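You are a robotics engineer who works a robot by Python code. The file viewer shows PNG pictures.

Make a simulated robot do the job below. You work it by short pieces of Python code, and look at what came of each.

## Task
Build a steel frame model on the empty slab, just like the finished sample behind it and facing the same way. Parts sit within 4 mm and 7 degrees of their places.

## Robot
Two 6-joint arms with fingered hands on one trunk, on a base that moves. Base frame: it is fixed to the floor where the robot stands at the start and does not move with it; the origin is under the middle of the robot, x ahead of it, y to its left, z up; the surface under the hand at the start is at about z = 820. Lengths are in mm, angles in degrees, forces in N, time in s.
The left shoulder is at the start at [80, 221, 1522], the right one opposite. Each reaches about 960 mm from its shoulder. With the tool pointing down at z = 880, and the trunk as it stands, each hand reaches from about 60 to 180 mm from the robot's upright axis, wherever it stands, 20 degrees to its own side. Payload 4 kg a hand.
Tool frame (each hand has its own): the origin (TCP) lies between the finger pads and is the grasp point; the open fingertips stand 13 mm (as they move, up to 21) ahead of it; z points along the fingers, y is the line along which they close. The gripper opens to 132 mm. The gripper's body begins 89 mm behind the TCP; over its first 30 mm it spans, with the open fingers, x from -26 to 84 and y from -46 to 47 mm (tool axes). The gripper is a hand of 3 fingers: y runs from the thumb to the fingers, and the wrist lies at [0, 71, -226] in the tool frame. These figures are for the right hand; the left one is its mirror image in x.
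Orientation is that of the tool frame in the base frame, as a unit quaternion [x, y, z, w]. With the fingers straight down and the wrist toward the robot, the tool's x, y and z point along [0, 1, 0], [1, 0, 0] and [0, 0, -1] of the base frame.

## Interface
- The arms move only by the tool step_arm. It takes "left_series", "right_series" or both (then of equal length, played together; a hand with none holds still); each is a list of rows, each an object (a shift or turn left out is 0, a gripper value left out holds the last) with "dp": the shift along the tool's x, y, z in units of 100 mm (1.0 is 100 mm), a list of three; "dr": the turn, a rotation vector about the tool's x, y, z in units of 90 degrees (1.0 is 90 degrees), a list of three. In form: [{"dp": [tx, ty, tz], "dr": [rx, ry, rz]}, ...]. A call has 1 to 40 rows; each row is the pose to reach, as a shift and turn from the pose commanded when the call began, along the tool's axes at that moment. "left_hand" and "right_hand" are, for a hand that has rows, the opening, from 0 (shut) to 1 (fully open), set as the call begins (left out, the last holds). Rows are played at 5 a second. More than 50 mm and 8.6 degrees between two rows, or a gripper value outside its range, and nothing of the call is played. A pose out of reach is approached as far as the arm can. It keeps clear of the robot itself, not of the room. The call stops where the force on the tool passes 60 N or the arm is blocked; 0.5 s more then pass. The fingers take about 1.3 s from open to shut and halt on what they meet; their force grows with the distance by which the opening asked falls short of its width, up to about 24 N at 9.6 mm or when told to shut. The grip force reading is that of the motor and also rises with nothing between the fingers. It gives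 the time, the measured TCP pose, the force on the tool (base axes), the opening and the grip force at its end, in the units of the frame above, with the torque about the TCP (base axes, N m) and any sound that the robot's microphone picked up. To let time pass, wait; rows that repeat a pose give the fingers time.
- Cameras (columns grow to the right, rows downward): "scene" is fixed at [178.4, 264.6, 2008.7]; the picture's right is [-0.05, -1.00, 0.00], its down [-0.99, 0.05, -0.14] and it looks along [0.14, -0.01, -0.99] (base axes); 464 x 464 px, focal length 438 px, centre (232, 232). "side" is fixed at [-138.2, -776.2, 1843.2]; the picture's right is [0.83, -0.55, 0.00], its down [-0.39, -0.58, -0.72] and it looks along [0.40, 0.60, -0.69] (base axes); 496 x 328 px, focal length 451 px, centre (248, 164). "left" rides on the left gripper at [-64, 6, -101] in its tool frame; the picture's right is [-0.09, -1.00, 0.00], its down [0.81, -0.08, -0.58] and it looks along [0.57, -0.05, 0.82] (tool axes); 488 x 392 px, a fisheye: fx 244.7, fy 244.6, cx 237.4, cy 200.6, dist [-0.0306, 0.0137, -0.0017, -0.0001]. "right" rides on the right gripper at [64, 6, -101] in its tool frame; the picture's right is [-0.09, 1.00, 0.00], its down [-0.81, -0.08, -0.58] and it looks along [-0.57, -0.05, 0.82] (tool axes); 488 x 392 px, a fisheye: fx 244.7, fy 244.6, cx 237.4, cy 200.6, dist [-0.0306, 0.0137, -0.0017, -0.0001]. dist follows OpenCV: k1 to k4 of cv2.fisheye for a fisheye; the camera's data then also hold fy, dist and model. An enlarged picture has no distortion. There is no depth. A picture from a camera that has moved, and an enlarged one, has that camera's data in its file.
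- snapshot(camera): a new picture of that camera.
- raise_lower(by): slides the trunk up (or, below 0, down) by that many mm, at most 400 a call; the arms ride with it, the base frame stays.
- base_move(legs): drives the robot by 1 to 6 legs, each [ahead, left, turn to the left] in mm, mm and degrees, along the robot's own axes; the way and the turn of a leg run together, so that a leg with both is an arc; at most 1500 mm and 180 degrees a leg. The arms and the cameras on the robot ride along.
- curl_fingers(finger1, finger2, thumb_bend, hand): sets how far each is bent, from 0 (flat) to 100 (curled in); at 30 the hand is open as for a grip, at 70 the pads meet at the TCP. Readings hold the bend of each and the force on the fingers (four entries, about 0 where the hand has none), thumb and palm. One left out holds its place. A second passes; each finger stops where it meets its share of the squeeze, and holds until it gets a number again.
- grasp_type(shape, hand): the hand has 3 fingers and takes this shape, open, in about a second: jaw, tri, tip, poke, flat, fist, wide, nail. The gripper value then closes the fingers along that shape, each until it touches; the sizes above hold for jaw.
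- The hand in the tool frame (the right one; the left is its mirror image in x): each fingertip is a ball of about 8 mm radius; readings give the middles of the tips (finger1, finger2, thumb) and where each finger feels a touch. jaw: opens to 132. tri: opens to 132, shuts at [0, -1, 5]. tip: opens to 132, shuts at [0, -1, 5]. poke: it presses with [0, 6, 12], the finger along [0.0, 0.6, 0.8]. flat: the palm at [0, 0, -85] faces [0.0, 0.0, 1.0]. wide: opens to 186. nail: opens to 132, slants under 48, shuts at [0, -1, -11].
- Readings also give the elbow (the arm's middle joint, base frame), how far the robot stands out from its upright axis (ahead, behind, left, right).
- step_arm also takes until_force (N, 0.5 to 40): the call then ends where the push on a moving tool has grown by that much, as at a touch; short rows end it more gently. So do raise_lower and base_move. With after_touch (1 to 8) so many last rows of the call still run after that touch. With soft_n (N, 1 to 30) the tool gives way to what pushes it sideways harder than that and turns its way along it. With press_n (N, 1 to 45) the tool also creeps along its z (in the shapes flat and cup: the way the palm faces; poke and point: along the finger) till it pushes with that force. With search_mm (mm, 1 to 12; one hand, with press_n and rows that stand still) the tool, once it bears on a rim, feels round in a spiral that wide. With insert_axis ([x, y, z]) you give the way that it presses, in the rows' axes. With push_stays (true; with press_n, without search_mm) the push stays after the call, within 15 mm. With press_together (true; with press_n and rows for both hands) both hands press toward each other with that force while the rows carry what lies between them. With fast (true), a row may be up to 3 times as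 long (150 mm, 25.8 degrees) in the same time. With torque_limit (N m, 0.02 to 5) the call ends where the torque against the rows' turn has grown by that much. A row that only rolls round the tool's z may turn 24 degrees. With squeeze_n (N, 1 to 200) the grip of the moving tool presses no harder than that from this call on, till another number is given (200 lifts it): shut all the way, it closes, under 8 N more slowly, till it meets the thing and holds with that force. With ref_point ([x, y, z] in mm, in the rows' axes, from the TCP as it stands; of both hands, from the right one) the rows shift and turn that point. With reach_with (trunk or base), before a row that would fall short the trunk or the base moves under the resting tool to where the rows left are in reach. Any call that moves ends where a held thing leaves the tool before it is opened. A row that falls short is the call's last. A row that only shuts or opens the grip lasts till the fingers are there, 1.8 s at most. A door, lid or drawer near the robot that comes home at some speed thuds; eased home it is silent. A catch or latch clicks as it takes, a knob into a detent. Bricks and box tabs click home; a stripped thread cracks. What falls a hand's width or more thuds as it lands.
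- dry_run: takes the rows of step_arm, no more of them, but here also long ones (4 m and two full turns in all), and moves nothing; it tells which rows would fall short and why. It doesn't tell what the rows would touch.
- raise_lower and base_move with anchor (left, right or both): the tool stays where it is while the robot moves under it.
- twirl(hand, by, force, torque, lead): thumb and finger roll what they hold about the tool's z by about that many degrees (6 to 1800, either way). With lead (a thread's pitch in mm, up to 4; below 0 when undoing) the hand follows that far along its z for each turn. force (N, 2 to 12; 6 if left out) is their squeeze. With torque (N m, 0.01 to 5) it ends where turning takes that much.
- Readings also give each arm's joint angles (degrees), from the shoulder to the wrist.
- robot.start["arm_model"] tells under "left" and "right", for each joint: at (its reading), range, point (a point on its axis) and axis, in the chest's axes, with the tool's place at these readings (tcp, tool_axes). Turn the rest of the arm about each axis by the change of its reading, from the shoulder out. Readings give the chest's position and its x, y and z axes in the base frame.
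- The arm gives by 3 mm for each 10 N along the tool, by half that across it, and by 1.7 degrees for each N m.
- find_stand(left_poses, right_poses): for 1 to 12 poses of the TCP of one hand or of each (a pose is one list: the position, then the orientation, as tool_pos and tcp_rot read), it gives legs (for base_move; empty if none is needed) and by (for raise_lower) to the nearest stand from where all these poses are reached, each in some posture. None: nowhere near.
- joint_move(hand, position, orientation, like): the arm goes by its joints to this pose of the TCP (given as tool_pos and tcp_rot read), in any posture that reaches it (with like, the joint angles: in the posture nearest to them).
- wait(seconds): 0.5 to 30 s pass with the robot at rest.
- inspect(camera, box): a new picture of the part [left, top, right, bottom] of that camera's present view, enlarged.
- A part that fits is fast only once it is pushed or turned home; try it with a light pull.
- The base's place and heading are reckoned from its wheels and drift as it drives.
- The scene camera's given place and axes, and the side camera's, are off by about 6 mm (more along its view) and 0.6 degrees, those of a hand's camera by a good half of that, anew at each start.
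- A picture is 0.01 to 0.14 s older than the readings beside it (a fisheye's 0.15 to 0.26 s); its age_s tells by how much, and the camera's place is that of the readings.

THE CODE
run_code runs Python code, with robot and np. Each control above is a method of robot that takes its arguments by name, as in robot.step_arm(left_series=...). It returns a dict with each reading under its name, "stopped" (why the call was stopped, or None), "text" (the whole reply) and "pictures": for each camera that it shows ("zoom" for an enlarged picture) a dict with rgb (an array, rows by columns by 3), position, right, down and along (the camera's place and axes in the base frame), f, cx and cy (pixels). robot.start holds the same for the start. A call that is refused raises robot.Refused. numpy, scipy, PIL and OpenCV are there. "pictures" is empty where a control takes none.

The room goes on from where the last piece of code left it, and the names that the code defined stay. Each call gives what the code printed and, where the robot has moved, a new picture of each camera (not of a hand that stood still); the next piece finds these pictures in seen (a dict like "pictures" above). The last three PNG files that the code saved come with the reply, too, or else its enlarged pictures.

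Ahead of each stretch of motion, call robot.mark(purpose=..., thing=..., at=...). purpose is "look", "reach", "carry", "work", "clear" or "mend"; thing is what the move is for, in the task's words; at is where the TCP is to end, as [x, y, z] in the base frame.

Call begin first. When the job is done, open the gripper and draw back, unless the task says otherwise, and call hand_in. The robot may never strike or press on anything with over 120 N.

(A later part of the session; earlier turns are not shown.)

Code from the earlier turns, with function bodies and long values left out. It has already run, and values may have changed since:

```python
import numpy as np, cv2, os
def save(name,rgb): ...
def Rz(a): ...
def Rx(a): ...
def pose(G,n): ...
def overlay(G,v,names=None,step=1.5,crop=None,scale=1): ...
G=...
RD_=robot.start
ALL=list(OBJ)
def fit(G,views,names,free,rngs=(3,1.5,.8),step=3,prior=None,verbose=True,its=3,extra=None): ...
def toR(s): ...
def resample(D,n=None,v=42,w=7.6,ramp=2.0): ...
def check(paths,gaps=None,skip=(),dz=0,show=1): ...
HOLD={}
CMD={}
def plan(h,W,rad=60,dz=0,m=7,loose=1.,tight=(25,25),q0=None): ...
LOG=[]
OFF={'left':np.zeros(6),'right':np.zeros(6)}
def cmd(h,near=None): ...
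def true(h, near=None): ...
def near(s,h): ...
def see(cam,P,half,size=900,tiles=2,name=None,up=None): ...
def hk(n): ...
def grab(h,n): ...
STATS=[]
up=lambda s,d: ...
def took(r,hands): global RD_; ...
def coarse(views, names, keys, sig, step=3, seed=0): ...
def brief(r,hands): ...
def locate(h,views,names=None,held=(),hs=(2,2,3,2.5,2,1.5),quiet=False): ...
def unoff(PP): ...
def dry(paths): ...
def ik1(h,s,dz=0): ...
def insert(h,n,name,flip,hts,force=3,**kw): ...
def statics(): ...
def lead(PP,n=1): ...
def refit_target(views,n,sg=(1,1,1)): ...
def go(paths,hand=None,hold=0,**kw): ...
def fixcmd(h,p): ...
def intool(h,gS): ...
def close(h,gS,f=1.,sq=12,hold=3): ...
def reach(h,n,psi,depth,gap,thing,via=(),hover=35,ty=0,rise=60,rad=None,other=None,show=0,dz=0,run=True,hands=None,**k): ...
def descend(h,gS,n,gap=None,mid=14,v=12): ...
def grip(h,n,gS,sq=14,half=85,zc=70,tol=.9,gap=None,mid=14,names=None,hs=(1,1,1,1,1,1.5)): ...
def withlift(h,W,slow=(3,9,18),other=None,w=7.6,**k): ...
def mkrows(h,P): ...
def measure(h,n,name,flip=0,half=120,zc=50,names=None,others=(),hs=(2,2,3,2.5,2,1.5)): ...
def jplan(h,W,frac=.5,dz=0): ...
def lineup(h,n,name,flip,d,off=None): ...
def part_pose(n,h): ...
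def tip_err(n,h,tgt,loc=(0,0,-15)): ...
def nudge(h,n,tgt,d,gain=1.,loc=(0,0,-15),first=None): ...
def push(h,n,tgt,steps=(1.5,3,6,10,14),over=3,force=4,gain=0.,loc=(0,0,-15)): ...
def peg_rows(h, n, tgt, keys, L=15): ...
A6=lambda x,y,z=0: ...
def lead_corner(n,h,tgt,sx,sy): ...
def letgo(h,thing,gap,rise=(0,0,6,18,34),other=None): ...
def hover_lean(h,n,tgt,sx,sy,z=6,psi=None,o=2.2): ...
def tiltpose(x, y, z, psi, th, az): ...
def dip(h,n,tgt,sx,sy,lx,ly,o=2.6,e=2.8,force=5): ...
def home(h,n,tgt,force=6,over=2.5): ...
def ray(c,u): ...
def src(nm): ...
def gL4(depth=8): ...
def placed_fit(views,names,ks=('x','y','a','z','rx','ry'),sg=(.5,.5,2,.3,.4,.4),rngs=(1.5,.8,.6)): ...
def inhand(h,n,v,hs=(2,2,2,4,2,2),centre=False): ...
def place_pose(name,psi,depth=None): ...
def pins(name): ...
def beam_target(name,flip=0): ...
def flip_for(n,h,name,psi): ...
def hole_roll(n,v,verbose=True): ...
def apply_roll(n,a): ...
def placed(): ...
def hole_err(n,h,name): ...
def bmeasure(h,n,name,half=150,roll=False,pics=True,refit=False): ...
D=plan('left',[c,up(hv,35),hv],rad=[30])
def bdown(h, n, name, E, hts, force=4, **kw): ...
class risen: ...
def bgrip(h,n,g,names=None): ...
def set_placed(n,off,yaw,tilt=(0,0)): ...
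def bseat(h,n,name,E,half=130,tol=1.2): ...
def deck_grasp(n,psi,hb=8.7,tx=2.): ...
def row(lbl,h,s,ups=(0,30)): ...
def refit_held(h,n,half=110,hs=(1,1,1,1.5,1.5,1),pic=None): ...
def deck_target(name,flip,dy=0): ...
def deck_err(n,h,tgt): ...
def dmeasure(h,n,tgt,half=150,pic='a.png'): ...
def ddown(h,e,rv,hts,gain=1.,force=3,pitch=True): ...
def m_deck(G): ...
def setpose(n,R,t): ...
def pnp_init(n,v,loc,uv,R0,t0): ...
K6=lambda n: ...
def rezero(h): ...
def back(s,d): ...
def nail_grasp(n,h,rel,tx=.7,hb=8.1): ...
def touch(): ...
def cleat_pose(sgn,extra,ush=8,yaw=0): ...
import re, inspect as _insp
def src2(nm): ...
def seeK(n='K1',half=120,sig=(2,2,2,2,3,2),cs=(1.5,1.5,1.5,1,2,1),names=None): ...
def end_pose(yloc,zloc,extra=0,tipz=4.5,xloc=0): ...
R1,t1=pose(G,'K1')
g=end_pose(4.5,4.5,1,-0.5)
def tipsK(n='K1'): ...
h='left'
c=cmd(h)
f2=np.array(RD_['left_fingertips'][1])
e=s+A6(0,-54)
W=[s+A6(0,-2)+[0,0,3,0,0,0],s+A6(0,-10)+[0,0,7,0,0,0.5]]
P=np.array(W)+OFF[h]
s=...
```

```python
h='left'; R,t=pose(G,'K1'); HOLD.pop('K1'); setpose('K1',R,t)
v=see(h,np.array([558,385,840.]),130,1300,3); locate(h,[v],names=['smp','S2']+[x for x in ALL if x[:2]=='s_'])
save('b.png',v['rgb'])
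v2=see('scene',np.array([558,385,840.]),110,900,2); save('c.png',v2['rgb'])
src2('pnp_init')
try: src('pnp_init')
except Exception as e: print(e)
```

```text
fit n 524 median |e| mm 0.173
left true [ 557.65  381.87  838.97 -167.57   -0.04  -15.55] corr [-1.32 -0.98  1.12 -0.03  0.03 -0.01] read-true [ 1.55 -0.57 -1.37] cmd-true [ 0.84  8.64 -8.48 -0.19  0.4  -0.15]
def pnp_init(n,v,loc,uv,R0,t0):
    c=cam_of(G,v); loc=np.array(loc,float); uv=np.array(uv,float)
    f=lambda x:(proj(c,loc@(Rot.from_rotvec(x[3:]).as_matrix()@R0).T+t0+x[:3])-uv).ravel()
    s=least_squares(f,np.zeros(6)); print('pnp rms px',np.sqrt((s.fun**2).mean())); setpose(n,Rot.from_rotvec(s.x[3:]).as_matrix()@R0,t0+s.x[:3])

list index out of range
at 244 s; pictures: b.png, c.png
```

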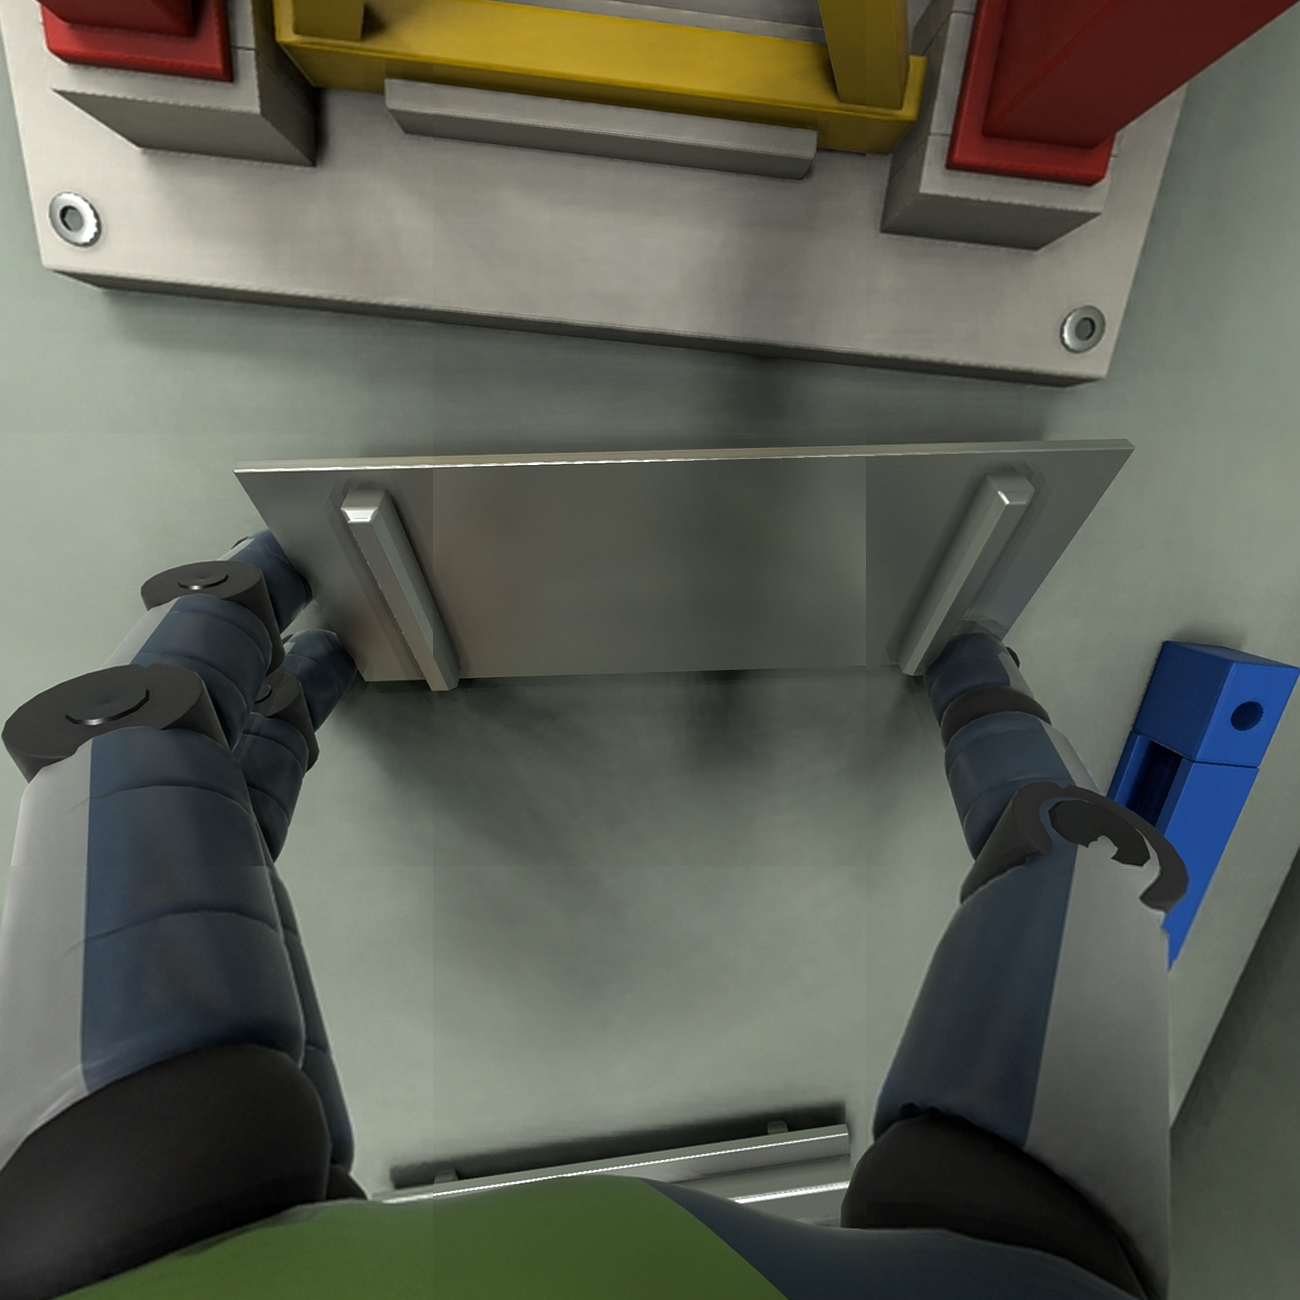

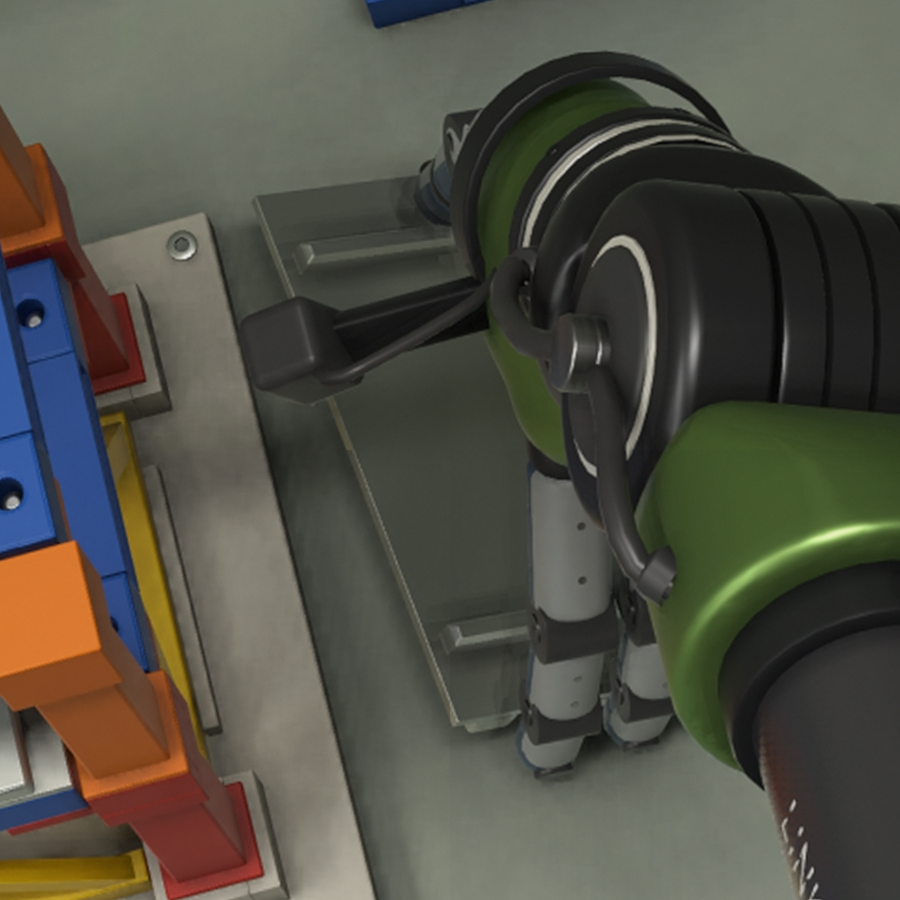

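```python
kl,kw=G['kl'],G['kw']
loc=[(-kl,-kw,6.1),(kl,-kw,6.1),(-kl,kw,6.1),(-52,-24.5,0),(52,-24.5,0),(-52,24.5,0),(52,24.5,0)]
uv=[(235,472),(1134,449),(365,681),(358,515),(1016,497),(443,689),(912,674)]
pnp_init('K1',v,loc,uv,R1,np.array([558,390,845.]))
ks=K6('K1'); print([round(float(G[k]),2) for k in ks])
pr={k:(G[k],3) for k in ks}
sd=fit(G,[v],['K1'],ks,rngs=(1,.6,.5),step=1.5,prior=pr,verbose=False); print([round(float(G[k]),2) for k in ks])
save('a.png',overlay(G,v,['K1'],step=4)); save('c.png',overlay(G,v2,['K1','smp'],step=4))
tipsK()
def profK(n='K1',ref='smp'):
    R,t=pose(G,n); Rs,ts=pose(G,ref)
    for x in (-72.9,72.9):
        print(x,[(y,z,np.round(Rs.T@(R@[x,y,z]+t-ts)+[0,0,11.7],1).tolist()) for y,z in ((-27.8,6.1),(-19.2,17),(19.2,17),(27.8,9.2),(27.8,6.1))])
profK()
```

```text
pnp rms px 2.3699171922769
[562.83, 395.82, 24.75, 18.74, -145.34, -0.03]
[562.65, 395.9, 24.7, 18.75, -146.22, -0.32]
[484.37 378.47 837.4 ] [-79.77  -3.36  10.56]
[491.66 357.48 830.54] [-79.65  18.93   3.92]
[628.44 398.96 834.54] [63.22 21.05 -1.36]
-72.9 [(-27.8, 6.1, [-54.9, -166.2, 34.7]), (-19.2, 17, [-54.7, -167.3, 20.9]), (19.2, 17, [-51.0, -199.0, -0.4]), (27.8, 9.2, [-49.7, -210.4, 1.3]), (27.8, 6.1, [-49.5, -212.1, 3.8])]
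72.9 [(-27.8, 6.1, [89.9, -149.7, 35.6]), (-19.2, 17, [90.1, -150.8, 21.7]), (19.2, 17, [93.9, -182.5, 0.4]), (27.8, 9.2, [95.1, -193.9, 2.1]), (27.8, 6.1, [95.3, -195.6, 4.6])]
at 244 s; pictures: a.png, c.png
```

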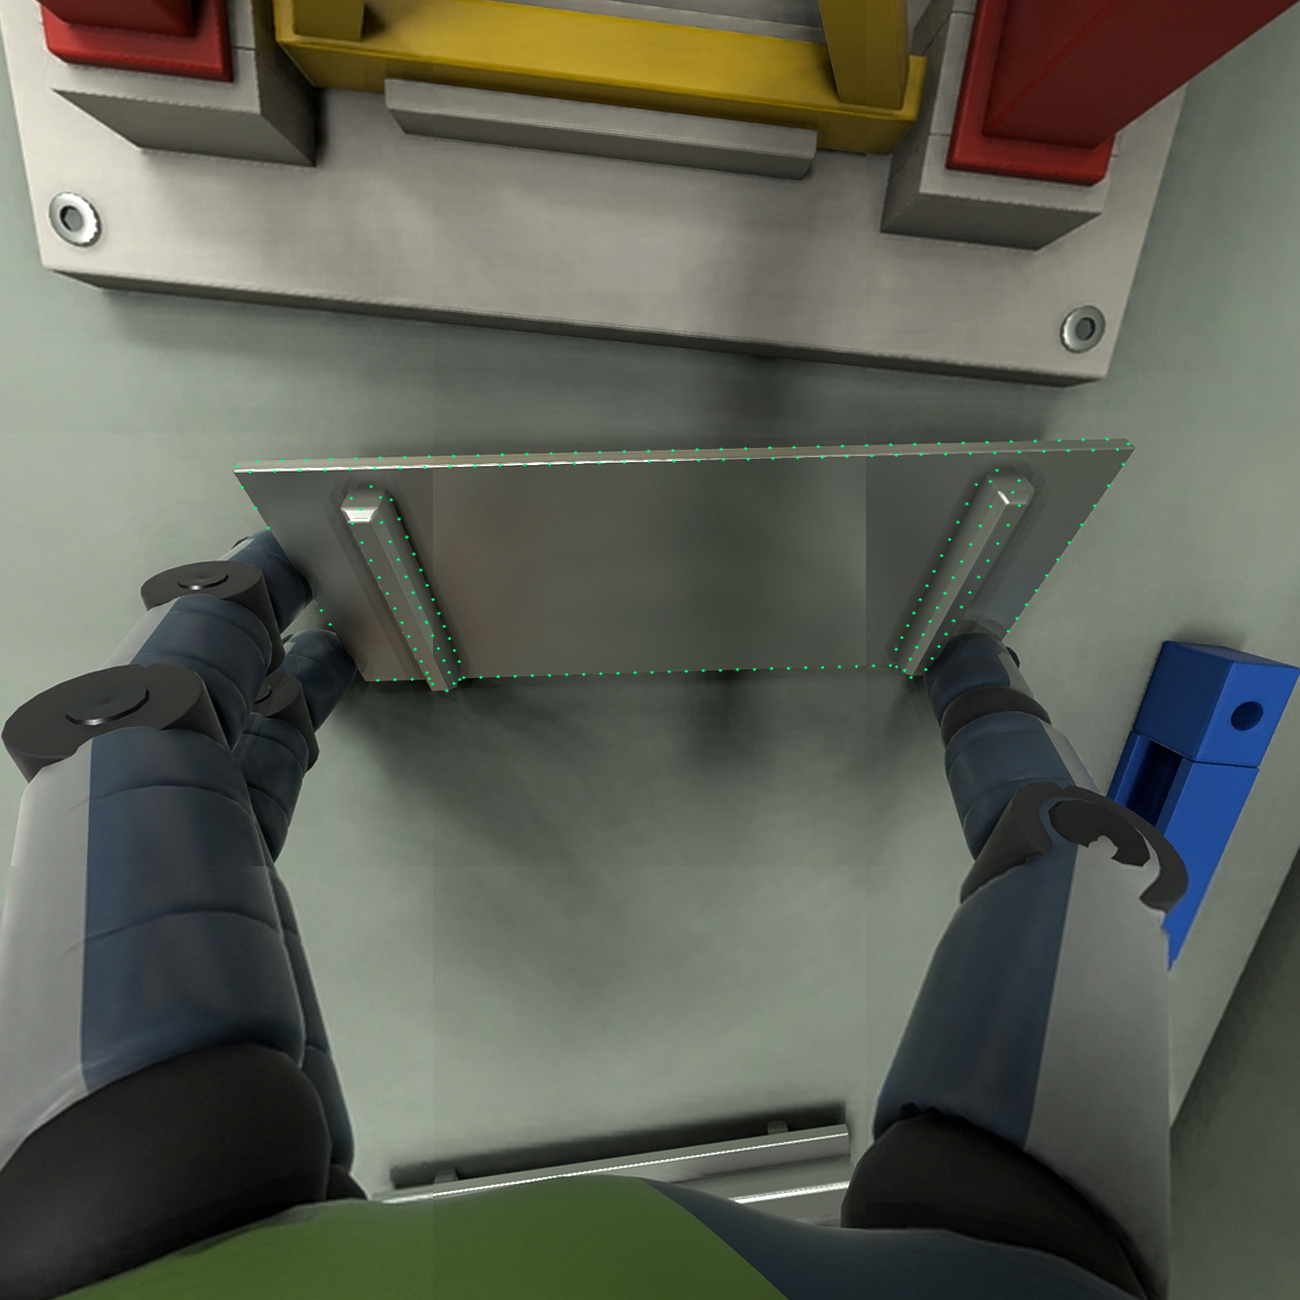

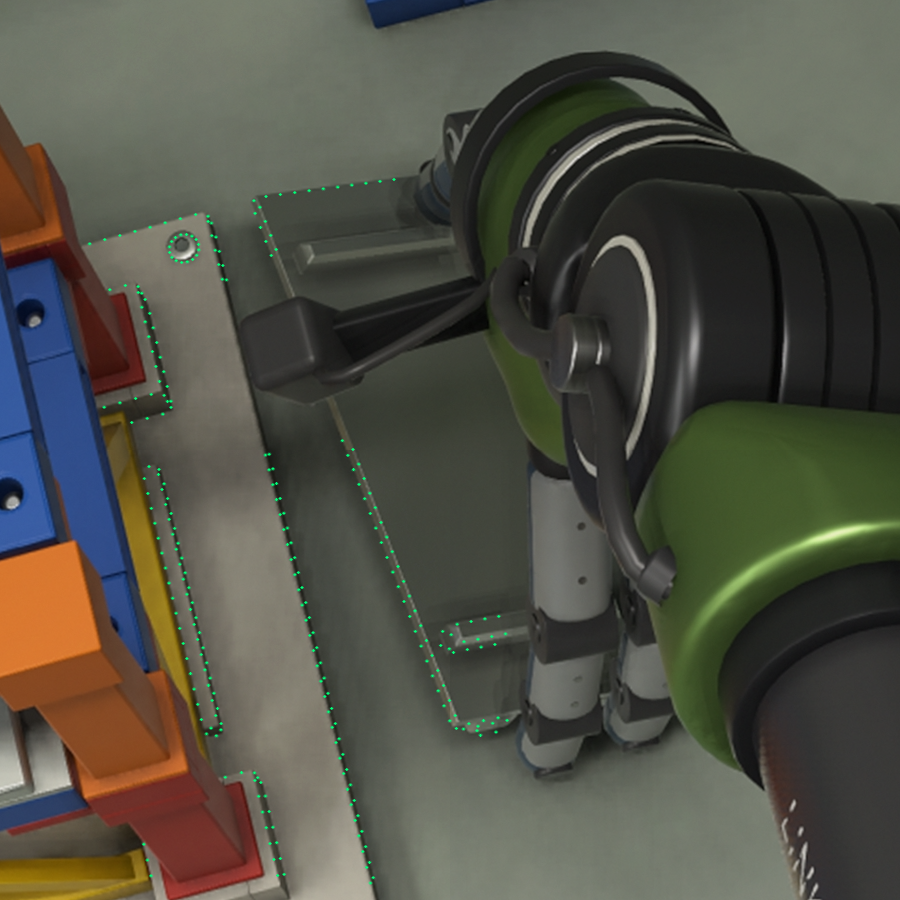

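```python
h='left'; c=cmd(h); print(c,true(h))
P=np.array([c,c]+[c+A6(0,-d)+[0,0,dz,0,0,0] for d,dz in ((3,.5),(9,.7),(16,.7),(23,.7),(29,.7),(33,.7))])
check(unoff({h:P}),{h:120},skip=('K1',),show=4)
robot.mark(purpose='mend',thing='fallen deck panel',at=[float(x) for x in (P[-1]-OFF[h])[:3]])
r=go({h:P},hand={h:108/186},squeeze_n=6); touch()
d=true(h)[:3]-(c-OFF[h])[:3]; G['K1.x']+=d[0]; G['K1.y']+=d[1]
v=seeK(cs=(3,3,1.5,2,3,1),sig=(4,4,3,4,6,2),names=['smp','S2']+[x for x in ALL if x[:2]=='s_']); tipsK(); profK()
```

```text
[ 558.5   390.51  830.49 -167.75    0.36  -15.7 ] [ 557.65  381.87  838.97 -167.57   -0.04  -15.55]
 0 | l [ 558  382  839 -168    0  -16] q[  12   15   50  -28  -27 -165] m  7    3 table | arms 302
 4 | l [ 561  366  840 -168    0  -16] q[  10   15   51  -30  -28 -161] m 11    4 table | arms 302
 7 | l [ 565  350  840 -168    0  -16] q[   7   15   50  -32  -29 -157] m 15    4 table | arms 302
{'left m': (7.5, 0), 'left': (2.9, 'table', 0), 'arms': (302, 0)}
t246.2 left [ 562.83  359.89  837.6  -167.51    0.25  -15.58] F [-0.7, -1.4, 1.5] M [-0.03, 0.13, 0.06] gap 118.8 ff [0.7, 1.5, 0.0, 0.1, 0.0, 0.1] tips [[-11.8, 63.5, 7.3], [12.6, 64.0, 5.9], [0.2, -62.3, 5.7]] q [8.6, 15.0, 0.0, 50.5, -31.0, -28.8, -159.4] chest [4.5, -1.2, 1585.9]
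  >> stopped in row 8 (left hand): the held thing left the tool; the commanded pose is now the measured one []
['left_touch: [[-12.4, 58.4, 9.3], [16.2, 69.7, 14.0], -]']
camera moved [550.1 392.7 952.1] [550.  392.4 952.1]
camera moved [550.1 392.7 952.1] [550.  392.4 952.1]
camera moved [550.1 392.7 952.1] [550.  392.4 952.1]
camera moved [550.1 392.7 952.1] [550.  392.4 952.1]
camera moved [550.1 392.7 952.1] [550.  392.4 952.1]
camera moved [550.1 392.7 952.1] [550.  392.4 952.1]
camera moved [550.1 392.7 952.1] [550.  392.4 952.1]
camera moved [550.1 392.7 952.1] [550.  392.4 952.1]
camera moved [550.1 392.7 952.1] [550.  392.4 952.1]
fit n 502 median |e| mm 0.101
left true [ 561.52  358.68  837.98 -167.56    0.23  -15.64] corr [-1.29 -1.32  0.41  0.06 -0.01 -0.04] read-true [ 0.08 -0.68  0.12] cmd-true [ 1.95  8.89 -6.79 -0.2   0.13 -0.06]
[568.66, 377.16, 24.65, 22.49, -142.92, -0.11] [0.14, 0.12, 0.13, 0.12, 0.22, 0.27]
[496.63 358.02 834.39] [-73.89  -1.72  14.08]
[501.26 334.59 829.16] [-78.58  20.11   4.13]
[622.05 373.41 832.18] [47.88 26.67 -4.33]
-72.9 [(-27.8, 6.1, [-53.9, -191.4, 36.5]), (-19.2, 17, [-53.8, -191.7, 22.6]), (19.2, 17, [-48.3, -221.8, -0.6]), (27.8, 9.2, [-46.3, -233.2, 0.5]), (27.8, 6.1, [-46.0, -235.0, 3.0])]
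72.9 [(-27.8, 6.1, [89.6, -165.5, 36.8]), (-19.2, 17, [89.6, -165.7, 22.9]), (19.2, 17, [95.1, -195.9, -0.3]), (27.8, 9.2, [97.2, -207.3, 0.8]), (27.8, 6.1, [97.5, -209.1, 3.2])]
at 247 s; pictures: scene, left, side, a.png
```

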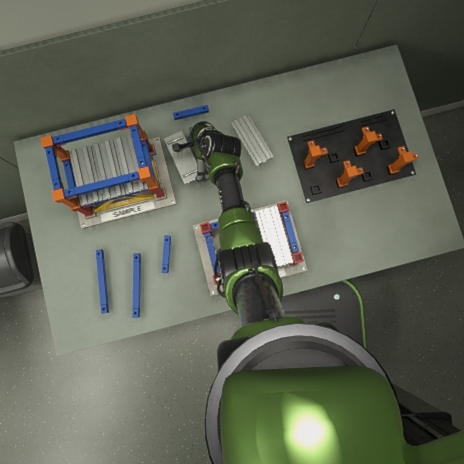

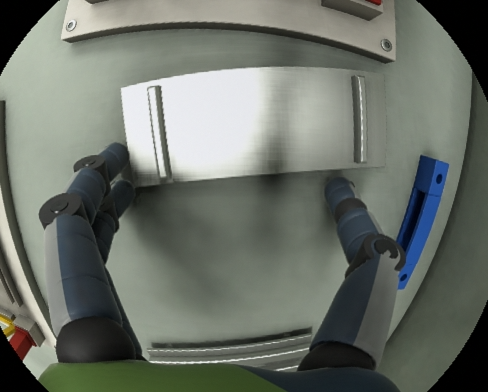

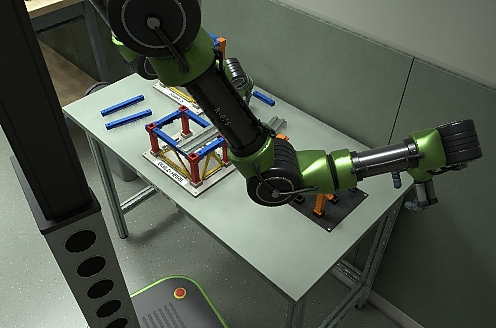

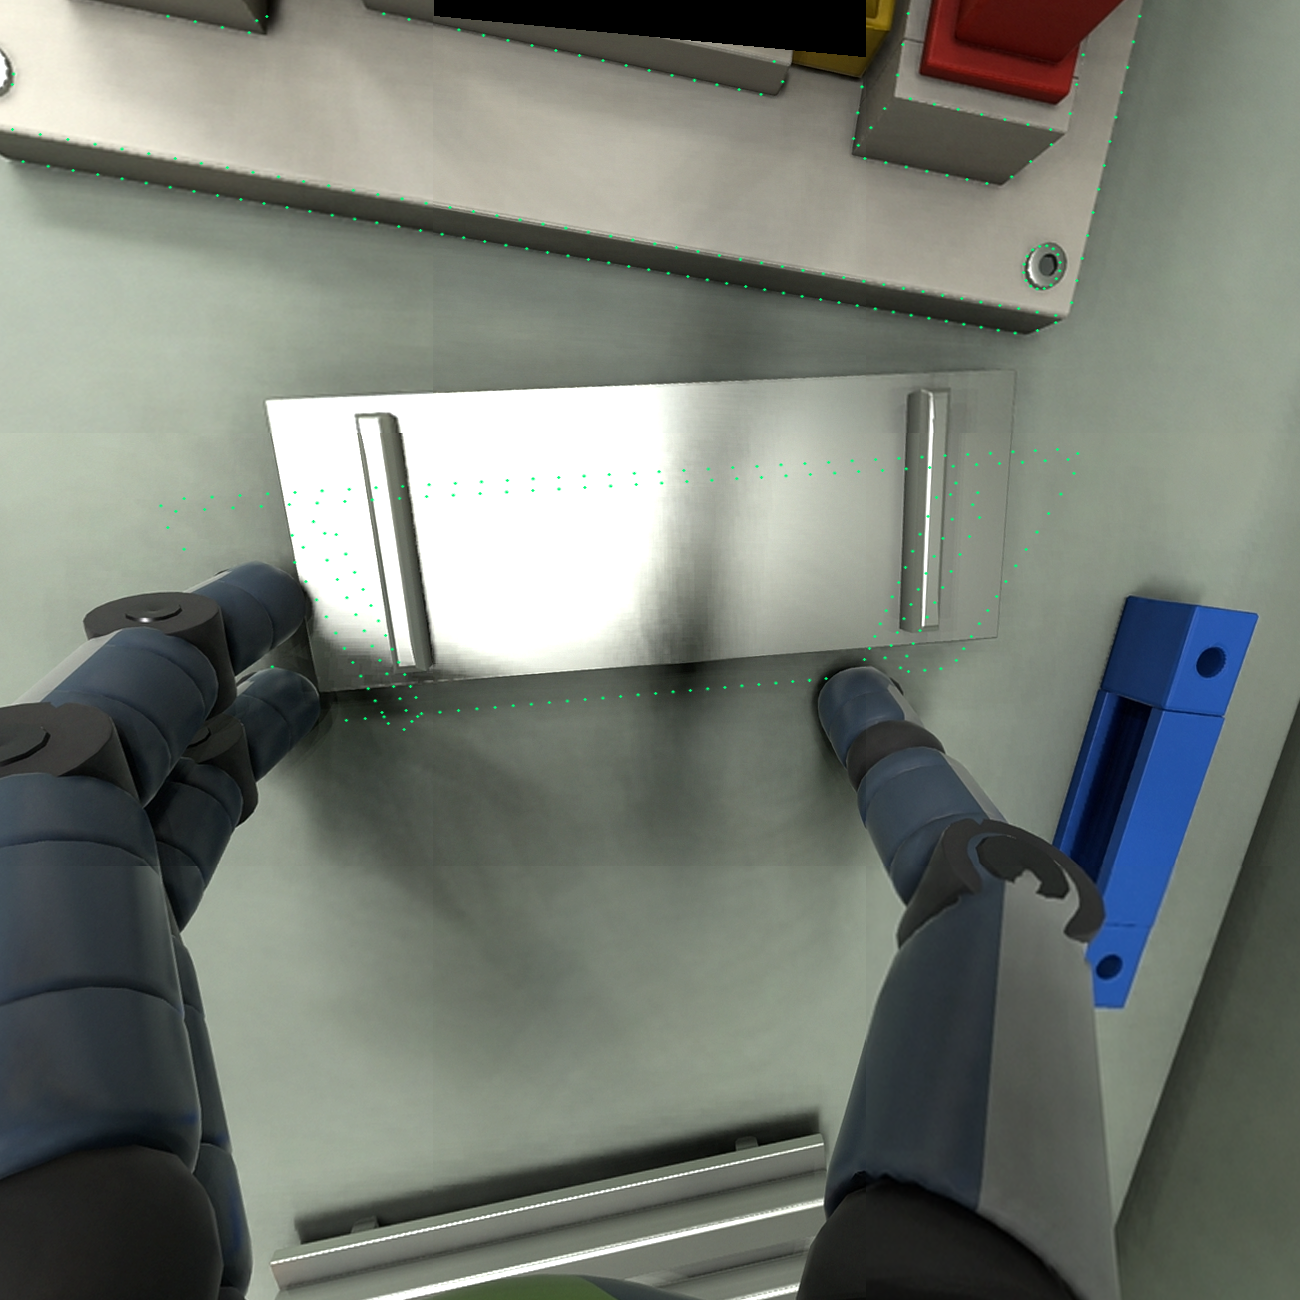

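```python
r=robot.snapshot(camera='left'); took(r,()) if 'left_tool_pos' in r else None
v=see(h,np.array([565,380,830.]),130,1300,3); locate(h,[v],names=['smp','S2','K2']+[x for x in ALL if x[:2]=='s_'])
setpose('K1',Rz(23.)@Rx(180),np.array([567,384,837.]))
ks=['K1.x','K1.y','K1.a']; coarse([v],['K1'],ks,(5,6,3),step=2)
sd=fit(G,[v],['K1'],ks,rngs=(1,.6,.5),step=1.5,verbose=False); print([round(float(G[k]),2) for k in K6('K1')])
save('a.png',overlay(G,v,['K1','smp'],step=4)); tipsK(); profK(); print(RD_['left_fingertips'],RD_['left_finger forces'],RD_['left_force'])
```

```text
camera moved [550.1 392.7 952.1] [550.  392.4 952.1]
camera moved [550.1 392.7 952.1] [550.  392.4 952.1]
camera moved [550.1 392.7 952.1] [550.  392.4 952.1]
camera moved [550.1 392.7 952.1] [550.  392.4 952.1]
camera moved [550.1 392.7 952.1] [550.  392.4 952.1]
camera moved [550.1 392.7 952.1] [550.  392.4 952.1]
camera moved [550.1 392.7 952.1] [550.  392.4 952.1]
camera moved [550.1 392.7 952.1] [550.  392.4 952.1]
camera moved [550.1 392.7 952.1] [550.  392.4 952.1]
fit n 659 median |e| mm 0.110
left true [ 561.53  358.72  837.87 -167.55    0.2   -15.68] corr [-1.34 -1.38  0.33  0.11 -0.03 -0.04] read-true [ 0.07 -0.72  0.23] cmd-true [ 1.94  8.86 -6.69 -0.2   0.16 -0.02]
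[567.36, 395.93, 16.94, 22.33, 180.0, 0.0]
[496.63 358.05 834.25] [-79.81   8.17   2.75]
[501.27 334.63 829.01] [-84.42  31.6    7.99]
[622.05 373.46 832.12] [42.06 41.57  4.88]
-72.9 [(-27.8, 6.1, [-51.5, -170.7, 10.9]), (-19.2, 17, [-50.0, -179.1, 0.0]), (19.2, 17, [-43.3, -216.9, 0.0]), (27.8, 9.2, [-41.7, -225.4, 7.8]), (27.8, 6.1, [-41.7, -225.4, 10.9])]
72.9 [(-27.8, 6.1, [92.1, -145.1, 10.9]), (-19.2, 17, [93.6, -153.6, 0.0]), (19.2, 17, [100.3, -191.4, 0.0]), (27.8, 9.2, [101.8, -199.9, 7.8]), (27.8, 6.1, [101.8, -199.9, 10.9])]
[[-11.8, 63.5, 7.3], [12.6, 64.0, 5.9], [0.2, -62.3, 5.7]] [0.7, 1.5, 0.0, 0.1, 0.0, 0.1] [-0.7, -1.4, 1.5]
at 247 s; pictures: a.png
```

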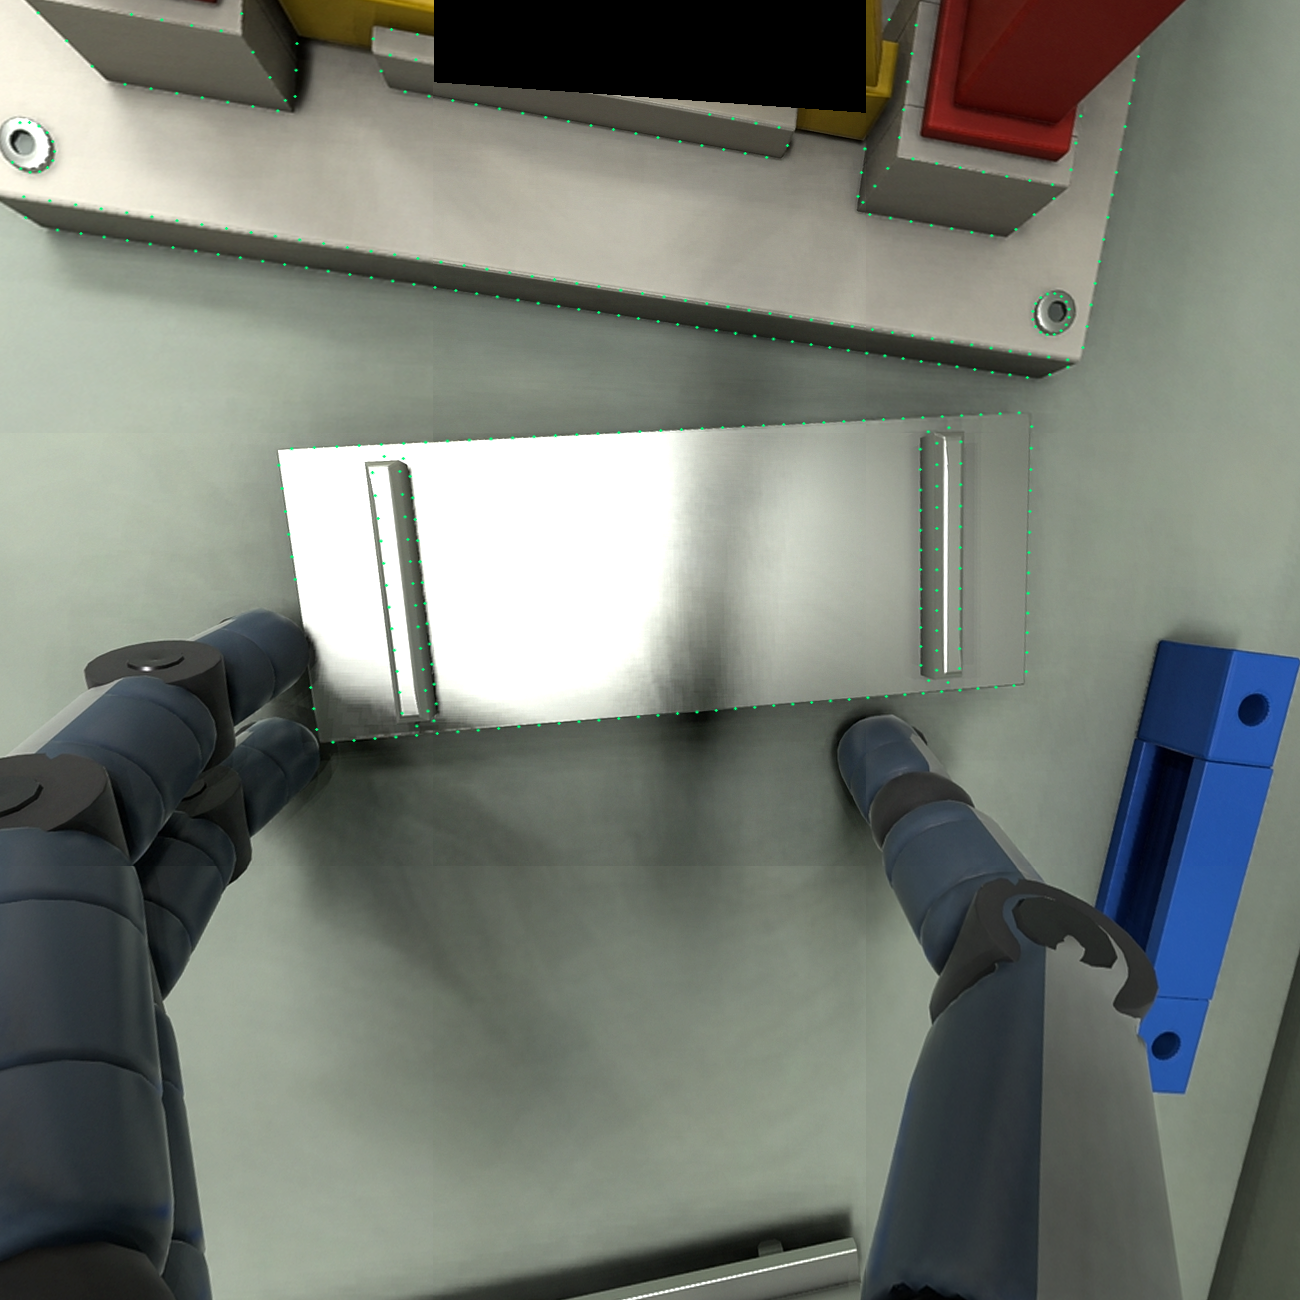

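```python
for r_ in LOG:
    for hh in('left','right'):
        l=[l for l in r_['text'].split('\n') if l.startswith(hh+'_touch')]
        if l and r_[hh+'_shape'] in('jaw','wide'):
            nums=re.findall(r'\[([-\d.]+), ([-\d.]+), ([-\d.]+)\]',l[0])
            if any(float(n[2])>11.5 for n in nums): print(r_['time'],hh,r_[hh+'_finger_gap'],r_[hh+'_fingertips'],l[0],r_[hh+'_bend'])
print(sorted({(round(r_['left_finger_gap']),tuple(r_['left_bend']),tuple(r_['left_fingertips'][0]),tuple(r_['left_fingertips'][2])) for r_ in LOG if r_['left_shape']=='jaw' and max(r_['left_finger forces'])<.5},key=lambda x:x[0])[::3])
```

```text
58.6 right 35.3 [[11.5, 24.5, 5.0], [-11.6, 24.9, 5.0], [0.3, -26.0, 3.4]] right_touch: [-, [-7.5, 25.4, 13.0], -] [59.0, 60.0, 59.0]
136.9 left 63.1 [[-11.6, 39.6, 5.2], [12.1, 40.1, 3.5], [-0.1, -41.3, 4.2]] left_touch: [[-12.2, 40.7, 14.1], [11.4, 40.8, 14.0], -] [51.0, 51.0, 51.0]
136.9 right 29.1 [[12.5, 23.2, 4.8], [-12.2, 23.2, 4.7], [-0.1, -23.5, 3.8]] right_touch: [[11.3, 21.6, 14.7], [-11.6, 22.4, 15.6], [0.4, -26.1, 15.0]] [61.0, 61.0, 61.0]
202.5 right 45.3 [[12.8, 31.0, 4.6], [-12.4, 30.2, 5.6], [-0.1, -32.6, 4.5]] right_touch: [[12.3, 29.0, 13.2], [-12.3, 28.6, 12.2], [-0.4, -27.5, 10.4]] [56.0, 56.0, 56.0]
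203.8 right 39.5 [[11.8, 26.8, 5.5], [-12.3, 27.9, 4.9], [0.3, -28.0, 2.0]] right_touch: [[11.6, 26.0, 13.8], [-11.4, 25.2, 14.6], [-0.3, -22.7, 7.1]] [59.0, 59.0, 58.0]
205.3 right 39.5 [[11.8, 26.8, 5.5], [-12.3, 27.9, 4.9], [0.3, -28.0, 2.0]] right_touch: [[11.9, 26.1, 14.7], [-11.2, 26.2, 14.0], [0.3, -22.6, 6.3]] [59.0, 59.0, 58.0]
206.8 right 39.5 [[11.8, 26.8, 5.5], [-12.3, 27.9, 4.9], [0.3, -28.0, 2.0]] right_touch: [[12.0, 26.6, 13.9], [-11.2, 26.2, 14.0], [0.7, -23.2, 5.8]] [59.0, 59.0, 58.0]
233.4 left 109.9 [[-11.8, 60.2, 6.5], [11.8, 62.8, 4.7], [-0.3, -62.5, 4.9]] left_touch: [[-10.9, 53.9, 10.7], [16.1, 66.7, 12.7], [0.2, -56.7, 9.3]] [38.0, 37.0, 36.0]
246.2 left 118.8 [[-11.8, 63.5, 7.3], [12.6, 64.0, 5.9], [0.2, -62.3, 5.7]] left_touch: [[-12.4, 58.4, 9.3], [16.2, 69.7, 14.0], -] [36.0, 36.0, 34.0]
[(0, (72.0, 72.0, 71.0), (-11.4, 2.0, 4.1), (1.0, -4.2, 2.8)), (28, (62.0, 62.0, 61.0), (-12.2, 20.8, 5.4), (-0.3, -23.4, 3.4)), (30, (61.0, 61.0, 61.0), (-12.1, 22.4, 5.9), (0.1, -24.5, 3.7)), (32, (61.0, 61.0, 60.0), (-12.3, 23.7, 5.0), (-0.4, -25.1, 4.4)), (46, (56.0, 56.0, 56.0), (-13.0, 31.1, 5.4), (0.4, -32.3, 4.0)), (124, (33.0, 33.0, 33.0), (-11.6, 69.4, 5.8), (0.2, -70.2, 3.8))]
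at 247 s; pictures: none, as the robot has not moved
```

```python
h='left'; R1,t1=pose(G,'K1'); aK=G['K1.a']
def flip_pose(yloc,z,tx=0.,xloc=0.):
    p=t1+R1@[xloc,yloc,0]; return near([p[0],p[1],820+z,aK+270,tx,0],h)
hv=flip_pose(-5.0,34); print(hv,ik1(h,hv),ik1(h,flip_pose(-5,21)),ik1(h,flip_pose(45,50)))
c=cmd(h); s=true(h)
# the present offset of the command is a sag of the tilted arm; it is expected to shrink
O2=np.array([1.5,6,-5,0,0,0.])
D=plan(h,[up(s,14),np.r_[s[:2]+(hv-s)[:2]*.35,876,s[3]+32,0,-6],np.r_[hv[:2],872,hv[3]-12,0,0],hv])
P=np.r_[[up(s,3),up(s,9)],resample(D,ramp=2)]; print(len(P))
check({h:P[:6]},{h:110},show=1); check({h:P[6:]},{h:70},show=2)
print(OFF[h], [ (st[0],np.round(st[1]-st[3],1).tolist()) for st in STATS[-14:] if st[0]=='left'])
print(RD_['left_tool_pos'],CMD[h][0])
```

```text
[565.46 400.56 854.   -67.67   0.     0.  ] (None, -99) (None, -99) (None, -99)
Traceback (most recent call last):
  File "code176", line 8, in <module>
    D=plan(h,[up(s,14),np.r_[s[:2]+(hv-s)[:2]*.35,876,s[3]+32,0,-6],np.r_[hv[:2],872,hv[3]-12,0,0],hv])
TypeError: 'NoneType' object is not subscriptable
at 247 s; pictures: none, as the robot has not moved
```

```python
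for dz in (0,-15,-25,-40,-60):
    out=[]
    for tx,ty in ((0,0),(4,0),(8,0),(0,-5),(0,5),(4,5),(4,-5)):
        o=[]
        for y,z in ((-5,21),(45,45)):
            x=flip_pose(y,z,tx); x[5]=ty; o.append(round(ik1(h,x,dz)[1]))
        out.append(((tx,ty),o))
    print(dz,out)
x=flip_pose(-5,21); print(ik1(h,x,-25))
print(hv,toR(hv)[:,1],R1[:,1])
```

```text
0 [((0, 0), [-99, -99]), ((4, 0), [-99, -99]), ((8, 0), [-99, 21]), ((0, -5), [-99, -99]), ((0, 5), [-99, 25]), ((4, 5), [18, 31]), ((4, -5), [-99, -99])]
-15 [((0, 0), [-99, 20]), ((4, 0), [-99, 28]), ((8, 0), [20, 32]), ((0, -5), [-99, -99]), ((0, 5), [27, 35]), ((4, 5), [31, 38]), ((4, -5), [-99, -99])]
-25 [((0, 0), [17, 29]), ((4, 0), [25, 34]), ((8, 0), [29, 37]), ((0, -5), [-99, -99]), ((0, 5), [33, 35]), ((4, 5), [37, 36]), ((4, -5), [-99, 13])]
-40 [((0, 0), [30, 31]), ((4, 0), [34, 32]), ((8, 0), [37, 33]), ((0, -5), [-99, 22]), ((0, 5), [39, 32]), ((4, 5), [40, 33]), ((4, -5), [16, 29])]
-60 [((0, 0), [34, 27]), ((4, 0), [35, 28]), ((8, 0), [36, 29]), ((0, -5), [29, 27]), ((0, 5), [35, 28]), ((4, 5), [36, 29]), ((4, -5), [33, 28])]
(array([ 12.7 ,  37.77,   0.  ,  18.61, -42.2 , -70.48, -60.67]), np.float64(16.60911234621556))
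[565.46 400.56 854.   -67.67   0.     0.  ] [ 0.38 -0.93  0.  ] [ 0.38 -0.93  0.  ]
at 247 s; pictures: none, as the robot has not moved
```

```python
def mm_(s,dz): return round(ik1('left',np.array(s,float),dz)[1],1)
tL=deck_target('kL',0,.5)[1]; tM=deck_target('kM',0,0)[1]; print(tL,tM)
gK2=nail_grasp('K2','left',270); gK2b=nail_grasp('K2','left',90); print(gK2,gK2b)
zt=gK2[2]-pose(G,'K2')[1][2]; print(zt)
for dz in (0,-20,-25,-30,-35,-45):
    print(dz,'flip',mm_(flip_pose(-5,21,2),dz),'K1new',mm_([588,345,820+zt,292.3,.7,0],dz),
      'kL282',[mm_([tL[0],tL[1],tL[2]+zt+d,282.2,.7,0],dz) for d in (0,15,30)],'kL102',[mm_([tL[0],tL[1],tL[2]+zt+d,102.2,.7,0],dz) for d in (0,15,30)],
      'kM282',[mm_([tM[0],tM[1],tM[2]+zt+d,282.2,.7,0],dz) for d in (0,15,30)],'kM102',[mm_([tM[0],tM[1],tM[2]+zt+d,102.2,.7,0],dz) for d in (0,15,30)],
      'K2',mm_(gK2,dz),mm_(gK2b,dz))
```

```text
[291.35 278.3  942.84] [303.61 221.81 942.84]
[609.08 199.3  825.69 -63.     0.7   -0.  ] [ 608.95  199.55  825.69 -243.      0.7     0.  ]
5.631257605583414
0 flip -99 K1new -99 kL282 [np.float64(17.1), np.float64(15.9), np.float64(14.0)] kL102 [np.float64(5.5), np.float64(5.2), np.float64(5.0)] kM282 [np.float64(9.1), np.float64(7.1), np.float64(5.1)] kM102 [np.float64(3.4), np.float64(3.1), np.float64(2.9)] K2 -99 -99
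-20 flip 13.1 K1new -99 kL282 [np.float64(15.3), np.float64(13.4), np.float64(11.4)] kL102 [np.float64(5.1), np.float64(5.0), np.float64(4.9)] kM282 [np.float64(6.4), np.float64(4.4), np.float64(2.5)] kM102 [np.float64(3.1), np.float64(2.9), np.float64(2.8)] K2 -99 24.5
-25 flip 21.7 K1new -99 kL282 [np.float64(14.6), np.float64(12.7), np.float64(10.8)] kL102 [np.float64(5.0), np.float64(4.9), np.float64(4.9)] kM282 [np.float64(5.8), np.float64(3.8), np.float64(1.8)] kM102 [np.float64(3.0), np.float64(2.8), np.float64(2.8)] K2 -99 28.5
-30 flip 26.2 K1new -99 kL282 [np.float64(14.0), np.float64(12.1), np.float64(10.1)] kL102 [np.float64(5.0), np.float64(4.9), np.float64(4.9)] kM282 [np.float64(5.1), np.float64(3.1), np.float64(1.1)] kM102 [np.float64(2.9), np.float64(2.8), np.float64(2.8)] K2 -99 31.7
-35 flip 29.7 K1new -99 kL282 [np.float64(13.4), np.float64(11.4), np.float64(9.5)] kL102 [np.float64(5.0), np.float64(4.9), np.float64(5.0)] kM282 [np.float64(4.4), np.float64(2.5), np.float64(0.5)] kM102 [np.float64(2.9), np.float64(2.8), np.float64(2.8)] K2 -99 34.6
-45 flip 35.2 K1new -99 kL282 [np.float64(12.1), np.float64(10.1), np.float64(8.2)] kL102 [np.float64(4.9), np.float64(4.9), np.float64(4.0)] kM282 [np.float64(3.1), np.float64(1.1), np.float64(-0.9)] kM102 [np.float64(2.8), np.float64(2.8), np.float64(2.9)] K2 -99 39.4
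at 247 s; pictures: none, as the robot has not moved
```

```python
for dz in (-45,-55,-65,-75,-85,-95,-105,-120):
    print(dz,'flip',mm_(flip_pose(-5,21,2),dz),mm_(flip_pose(45,60,2),dz),'K1new',[mm_([x,y,820+zt+d,292.3,.7,0],dz) for x,y,d in((588,345,0),(592,335,0),(590,340,60))],'K2',mm_(gK2,dz),mm_(up(gK2,40),dz))
print(ik1('left',np.array([590,340,826,292.3,.7,0]),-65), ik1('left',gK2,-105))
for dz in (-55,-65):
    check({'left':np.array([flip_pose(-5,21,1),flip_pose(45,60,1),near([590,340,826,292.3,.7,0],'left')])},{'left':50},dz=dz,skip=('K1',))
check({'left':np.array([gK2])},{'left':42},dz=-105,skip=('K2',))
```

```text
-45 flip 35.2 27.5 K1new [-99, -99, np.float64(25.7)] K2 -99 13.3
-55 flip 35.1 25.7 K1new [np.float64(19.8), np.float64(14.1), np.float64(23.9)] K2 -99 23.4
-65 flip 33.1 24.0 K1new [np.float64(28.5), np.float64(26.1), np.float64(22.2)] K2 -99 20.2
-75 flip 31.1 22.3 K1new [np.float64(32.3), np.float64(32.2), np.float64(20.5)] K2 -99 17.5
-85 flip 29.3 20.7 K1new [np.float64(29.9), np.float64(29.8), np.float64(19.0)] K2 13.3 15.2
-95 flip 27.6 19.2 K1new [np.float64(27.8), np.float64(27.6), np.float64(17.4)] K2 23.4 13.1
-105 flip 26.0 17.7 K1new [np.float64(25.9), np.float64(25.6), np.float64(16.0)] K2 20.2 11.2
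-120 flip 23.7 15.6 K1new [np.float64(23.2), np.float64(22.9), np.float64(13.9)] K2 16.3 8.5
(array([  6.1 ,  34.8 ,   0.  ,  29.6 , -38.1 , -79.96, -61.65]), np.float64(27.604092945722375)) (array([ -8.27,  36.8 ,   0.  ,  33.52, -31.2 , -94.84, -50.52]), np.float64(20.161978271403328))
 0 | l [565 401 841 -68   1   0] q[ 13  29  41 -39 -80 -70] m 35    5 smp | r [ 542 -401 1021 -103    0    0] q[  29   21   84   42 -112   88] m  3  170 c03 | arms 302
 1 | l [584 354 880 -68   1   0] q[  8  27  50 -37 -90 -71] m 25   47 table | r [ 542 -401 1021 -103    0    0] q[  29   21   84   42 -112   88] m  3  170 c03 | arms 302
 2 | l [590 340 826 -68   1   0] q[  6  39  20 -39 -76 -58] m 18   -7 table | r [ 542 -401 1021 -103    0    0] q[  29   21   84   42 -112   88] m  3  170 c03 | arms 302
{'left m': (18.2, 2), 'left': (-6.6, 'table', 2), 'right m': (3.0, 0), 'right': (170.2, 'c03', 0), 'arms': (302, 0)}
 0 | l [565 401 841 -68   1   0] q[ 13  28  45 -39 -82 -72] m 33    5 smp | r [ 542 -401 1011 -103    0    0] q[  29   21   84   42 -112   88] m  3  164 c03 | arms 302
 1 | l [584 354 880 -68   1   0] q[  8  27  53 -38 -91 -73] m 24   47 table | r [ 542 -401 1011 -103    0    0] q[  29   21   84   42 -112   88] m  3  164 c03 | arms 302
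 2 | l [590 340 826 -68   1   0] q[  6  35  30 -38 -80 -62] m 28   -7 table | r [ 542 -401 1011 -103    0    0] q[  29   21   84   42 -112   88] m  3  164 c03 | arms 302
{'left m': (23.7, 1), 'left': (-6.6, 'table', 2), 'right m': (3.0, 0), 'right': (163.7, 'c03', 0), 'arms': (302, 0)}
 0 | l [609 199 826 -63   1   0] q[ -8  37  34 -31 -95 -51] m 20   -7 table | r [ 542 -401  971 -103    0    0] q[  29   21   84   42 -112   88] m  3  137 table | arms 300
{'left m': (20.2, 0), 'left': (-6.9, 'table', 0), 'right m': (3.0, 0), 'right': (137.4, 'table', 0), 'arms': (300, 0)}
at 247 s; pictures: none, as the robot has not moved
```

```python
h='left'; c=cmd(h); s=true(h)
P=np.array([up(c,3),up(c,10)+[0,0,0,1,0,0],up(c,20)+[1,2,0,5,0,0],up(c,29)+[2,5,0,11,0,2],up(c,33)+[3,7,0,15,0,3]])
check(unoff({h:P}),{h:108}); print([mm_(P[-1]-OFF[h],dz) for dz in (0,-30,-65)])
if dry({h:P}):
    robot.mark(purpose='mend',thing='fallen deck panel',at=[float(x) for x in flip_pose(-5,26)[:3]])
    r=go({h:P})
    z0=RD_['chest position'][2]; r=robot.raise_lower(by=-65,anchor='left'); took(r,('left','right')); brief(r,('left','right'))
    CMD['right']=(CMD['right'][0]+[0,0,-65],CMD['right'][1])
    v=see(h,t1,130,1300,3); locate(h,[v],names=['smp','S2','K2']+[x for x in ALL if x[:2]=='s_'])
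    ks=['K1.x','K1.y','K1.a']; coarse([v],['K1'],ks,(1,1,1),step=2); fit(G,[v],['K1'],ks,rngs=(1,.6,.5),step=1.5,verbose=False); print([round(float(G[k]),2) for k in K6('K1')])
```

```text
0 | l [ 562  359  841 -168    0  -16] q[   9   15   51  -31  -29 -160] m 12    2 K1 | arms 302
 1 | l [ 562  359  848 -167    0  -16] q[   8   14   53  -30  -31 -160] m 12    6 K1 | arms 302
 2 | l [ 563  361  858 -163    0  -16] q[   8   14   55  -33  -35 -155] m 17   13 K1 | arms 302
 3 | l [ 564  364  867 -157    0  -14] q[   9   15   56  -33  -38 -150] m 22   18 K1 | arms 302
 4 | l [ 565  366  871 -153    0  -13] q[   9   15   56  -34  -41 -146] m 26   22 K1 | arms 302
{'left m': (12.2, 0), 'left': (2.3, 'K1', 0), 'arms': (302, 0)}
[np.float64(25.9), np.float64(21.0), np.float64(16.7)]
['every row is in reach']
t248.8 left [ 563.83  365.38  869.79 -152.74    0.29  -12.39] F [0.2, 1.1, -0.3] M [-0.03, 0.0, -0.02] gap 109.2 ff [0.0, 0.1, 0.0, 0.0, 0.1, 0.0] tips [[-12.4, 61.9, 4.8], [12.8, 61.9, 5.3], [-0.2, -64.7, 4.4]] q [9.1, 15.0, 0.0, 57.0, -33.4, -40.4, -146.7] chest [4.8, -0.8, 1585.9]
t250.4 left [ 564.73  365.58  870.12 -152.63    0.22  -12.49] F [0.2, -0.2, 0.9] M [0.0, 0.01, 0.01] gap 109.2 ff [0.0, 0.1, 0.0, 0.0, 0.0, 0.0] tips [[-12.4, 61.9, 4.8], [12.8, 61.9, 5.3], [-0.2, -64.7, 4.4]] q [9.1, 11.2, 0.0, 73.7, -27.2, -51.5, -155.6] chest [4.2, -0.8, 1521.7]
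t250.4 right [ 543.4  -403.03 1010.38 -103.12   -0.26   -0.14] F [0.2, 0.8, 0.0] M [-0.01, 0.0, 0.01] gap 42.3 ff [0.0, 0.1, 0.0, 0.1, 0.0, 0.0] tips [[12.0, 29.8, -11.0], [-11.5, 28.7, -11.2], [0.0, -30.8, -11.5]] q [29.6, 21.0, 0.0, 84.3, 42.2, -112.2, 87.6] chest [4.2, -0.8, 1521.7]
fit n 985 median |e| mm 0.133
left true [ 563.91  365.62  870.36 -152.75    0.15  -12.41] corr [-0.94  0.18  0.17 -0.05 -0.1  -0.12] read-true [ 0.29  0.38 -0.56] cmd-true [ 2.56  8.96 -6.17 -0.    0.21 -0.29]
[569.11, 396.73, 16.94, 22.51, 180.0, 0.0]
at 250 s; pictures: scene, right, left, side, 1610_zoom.png, 1611_zoom.png, 1612_zoom.png
```

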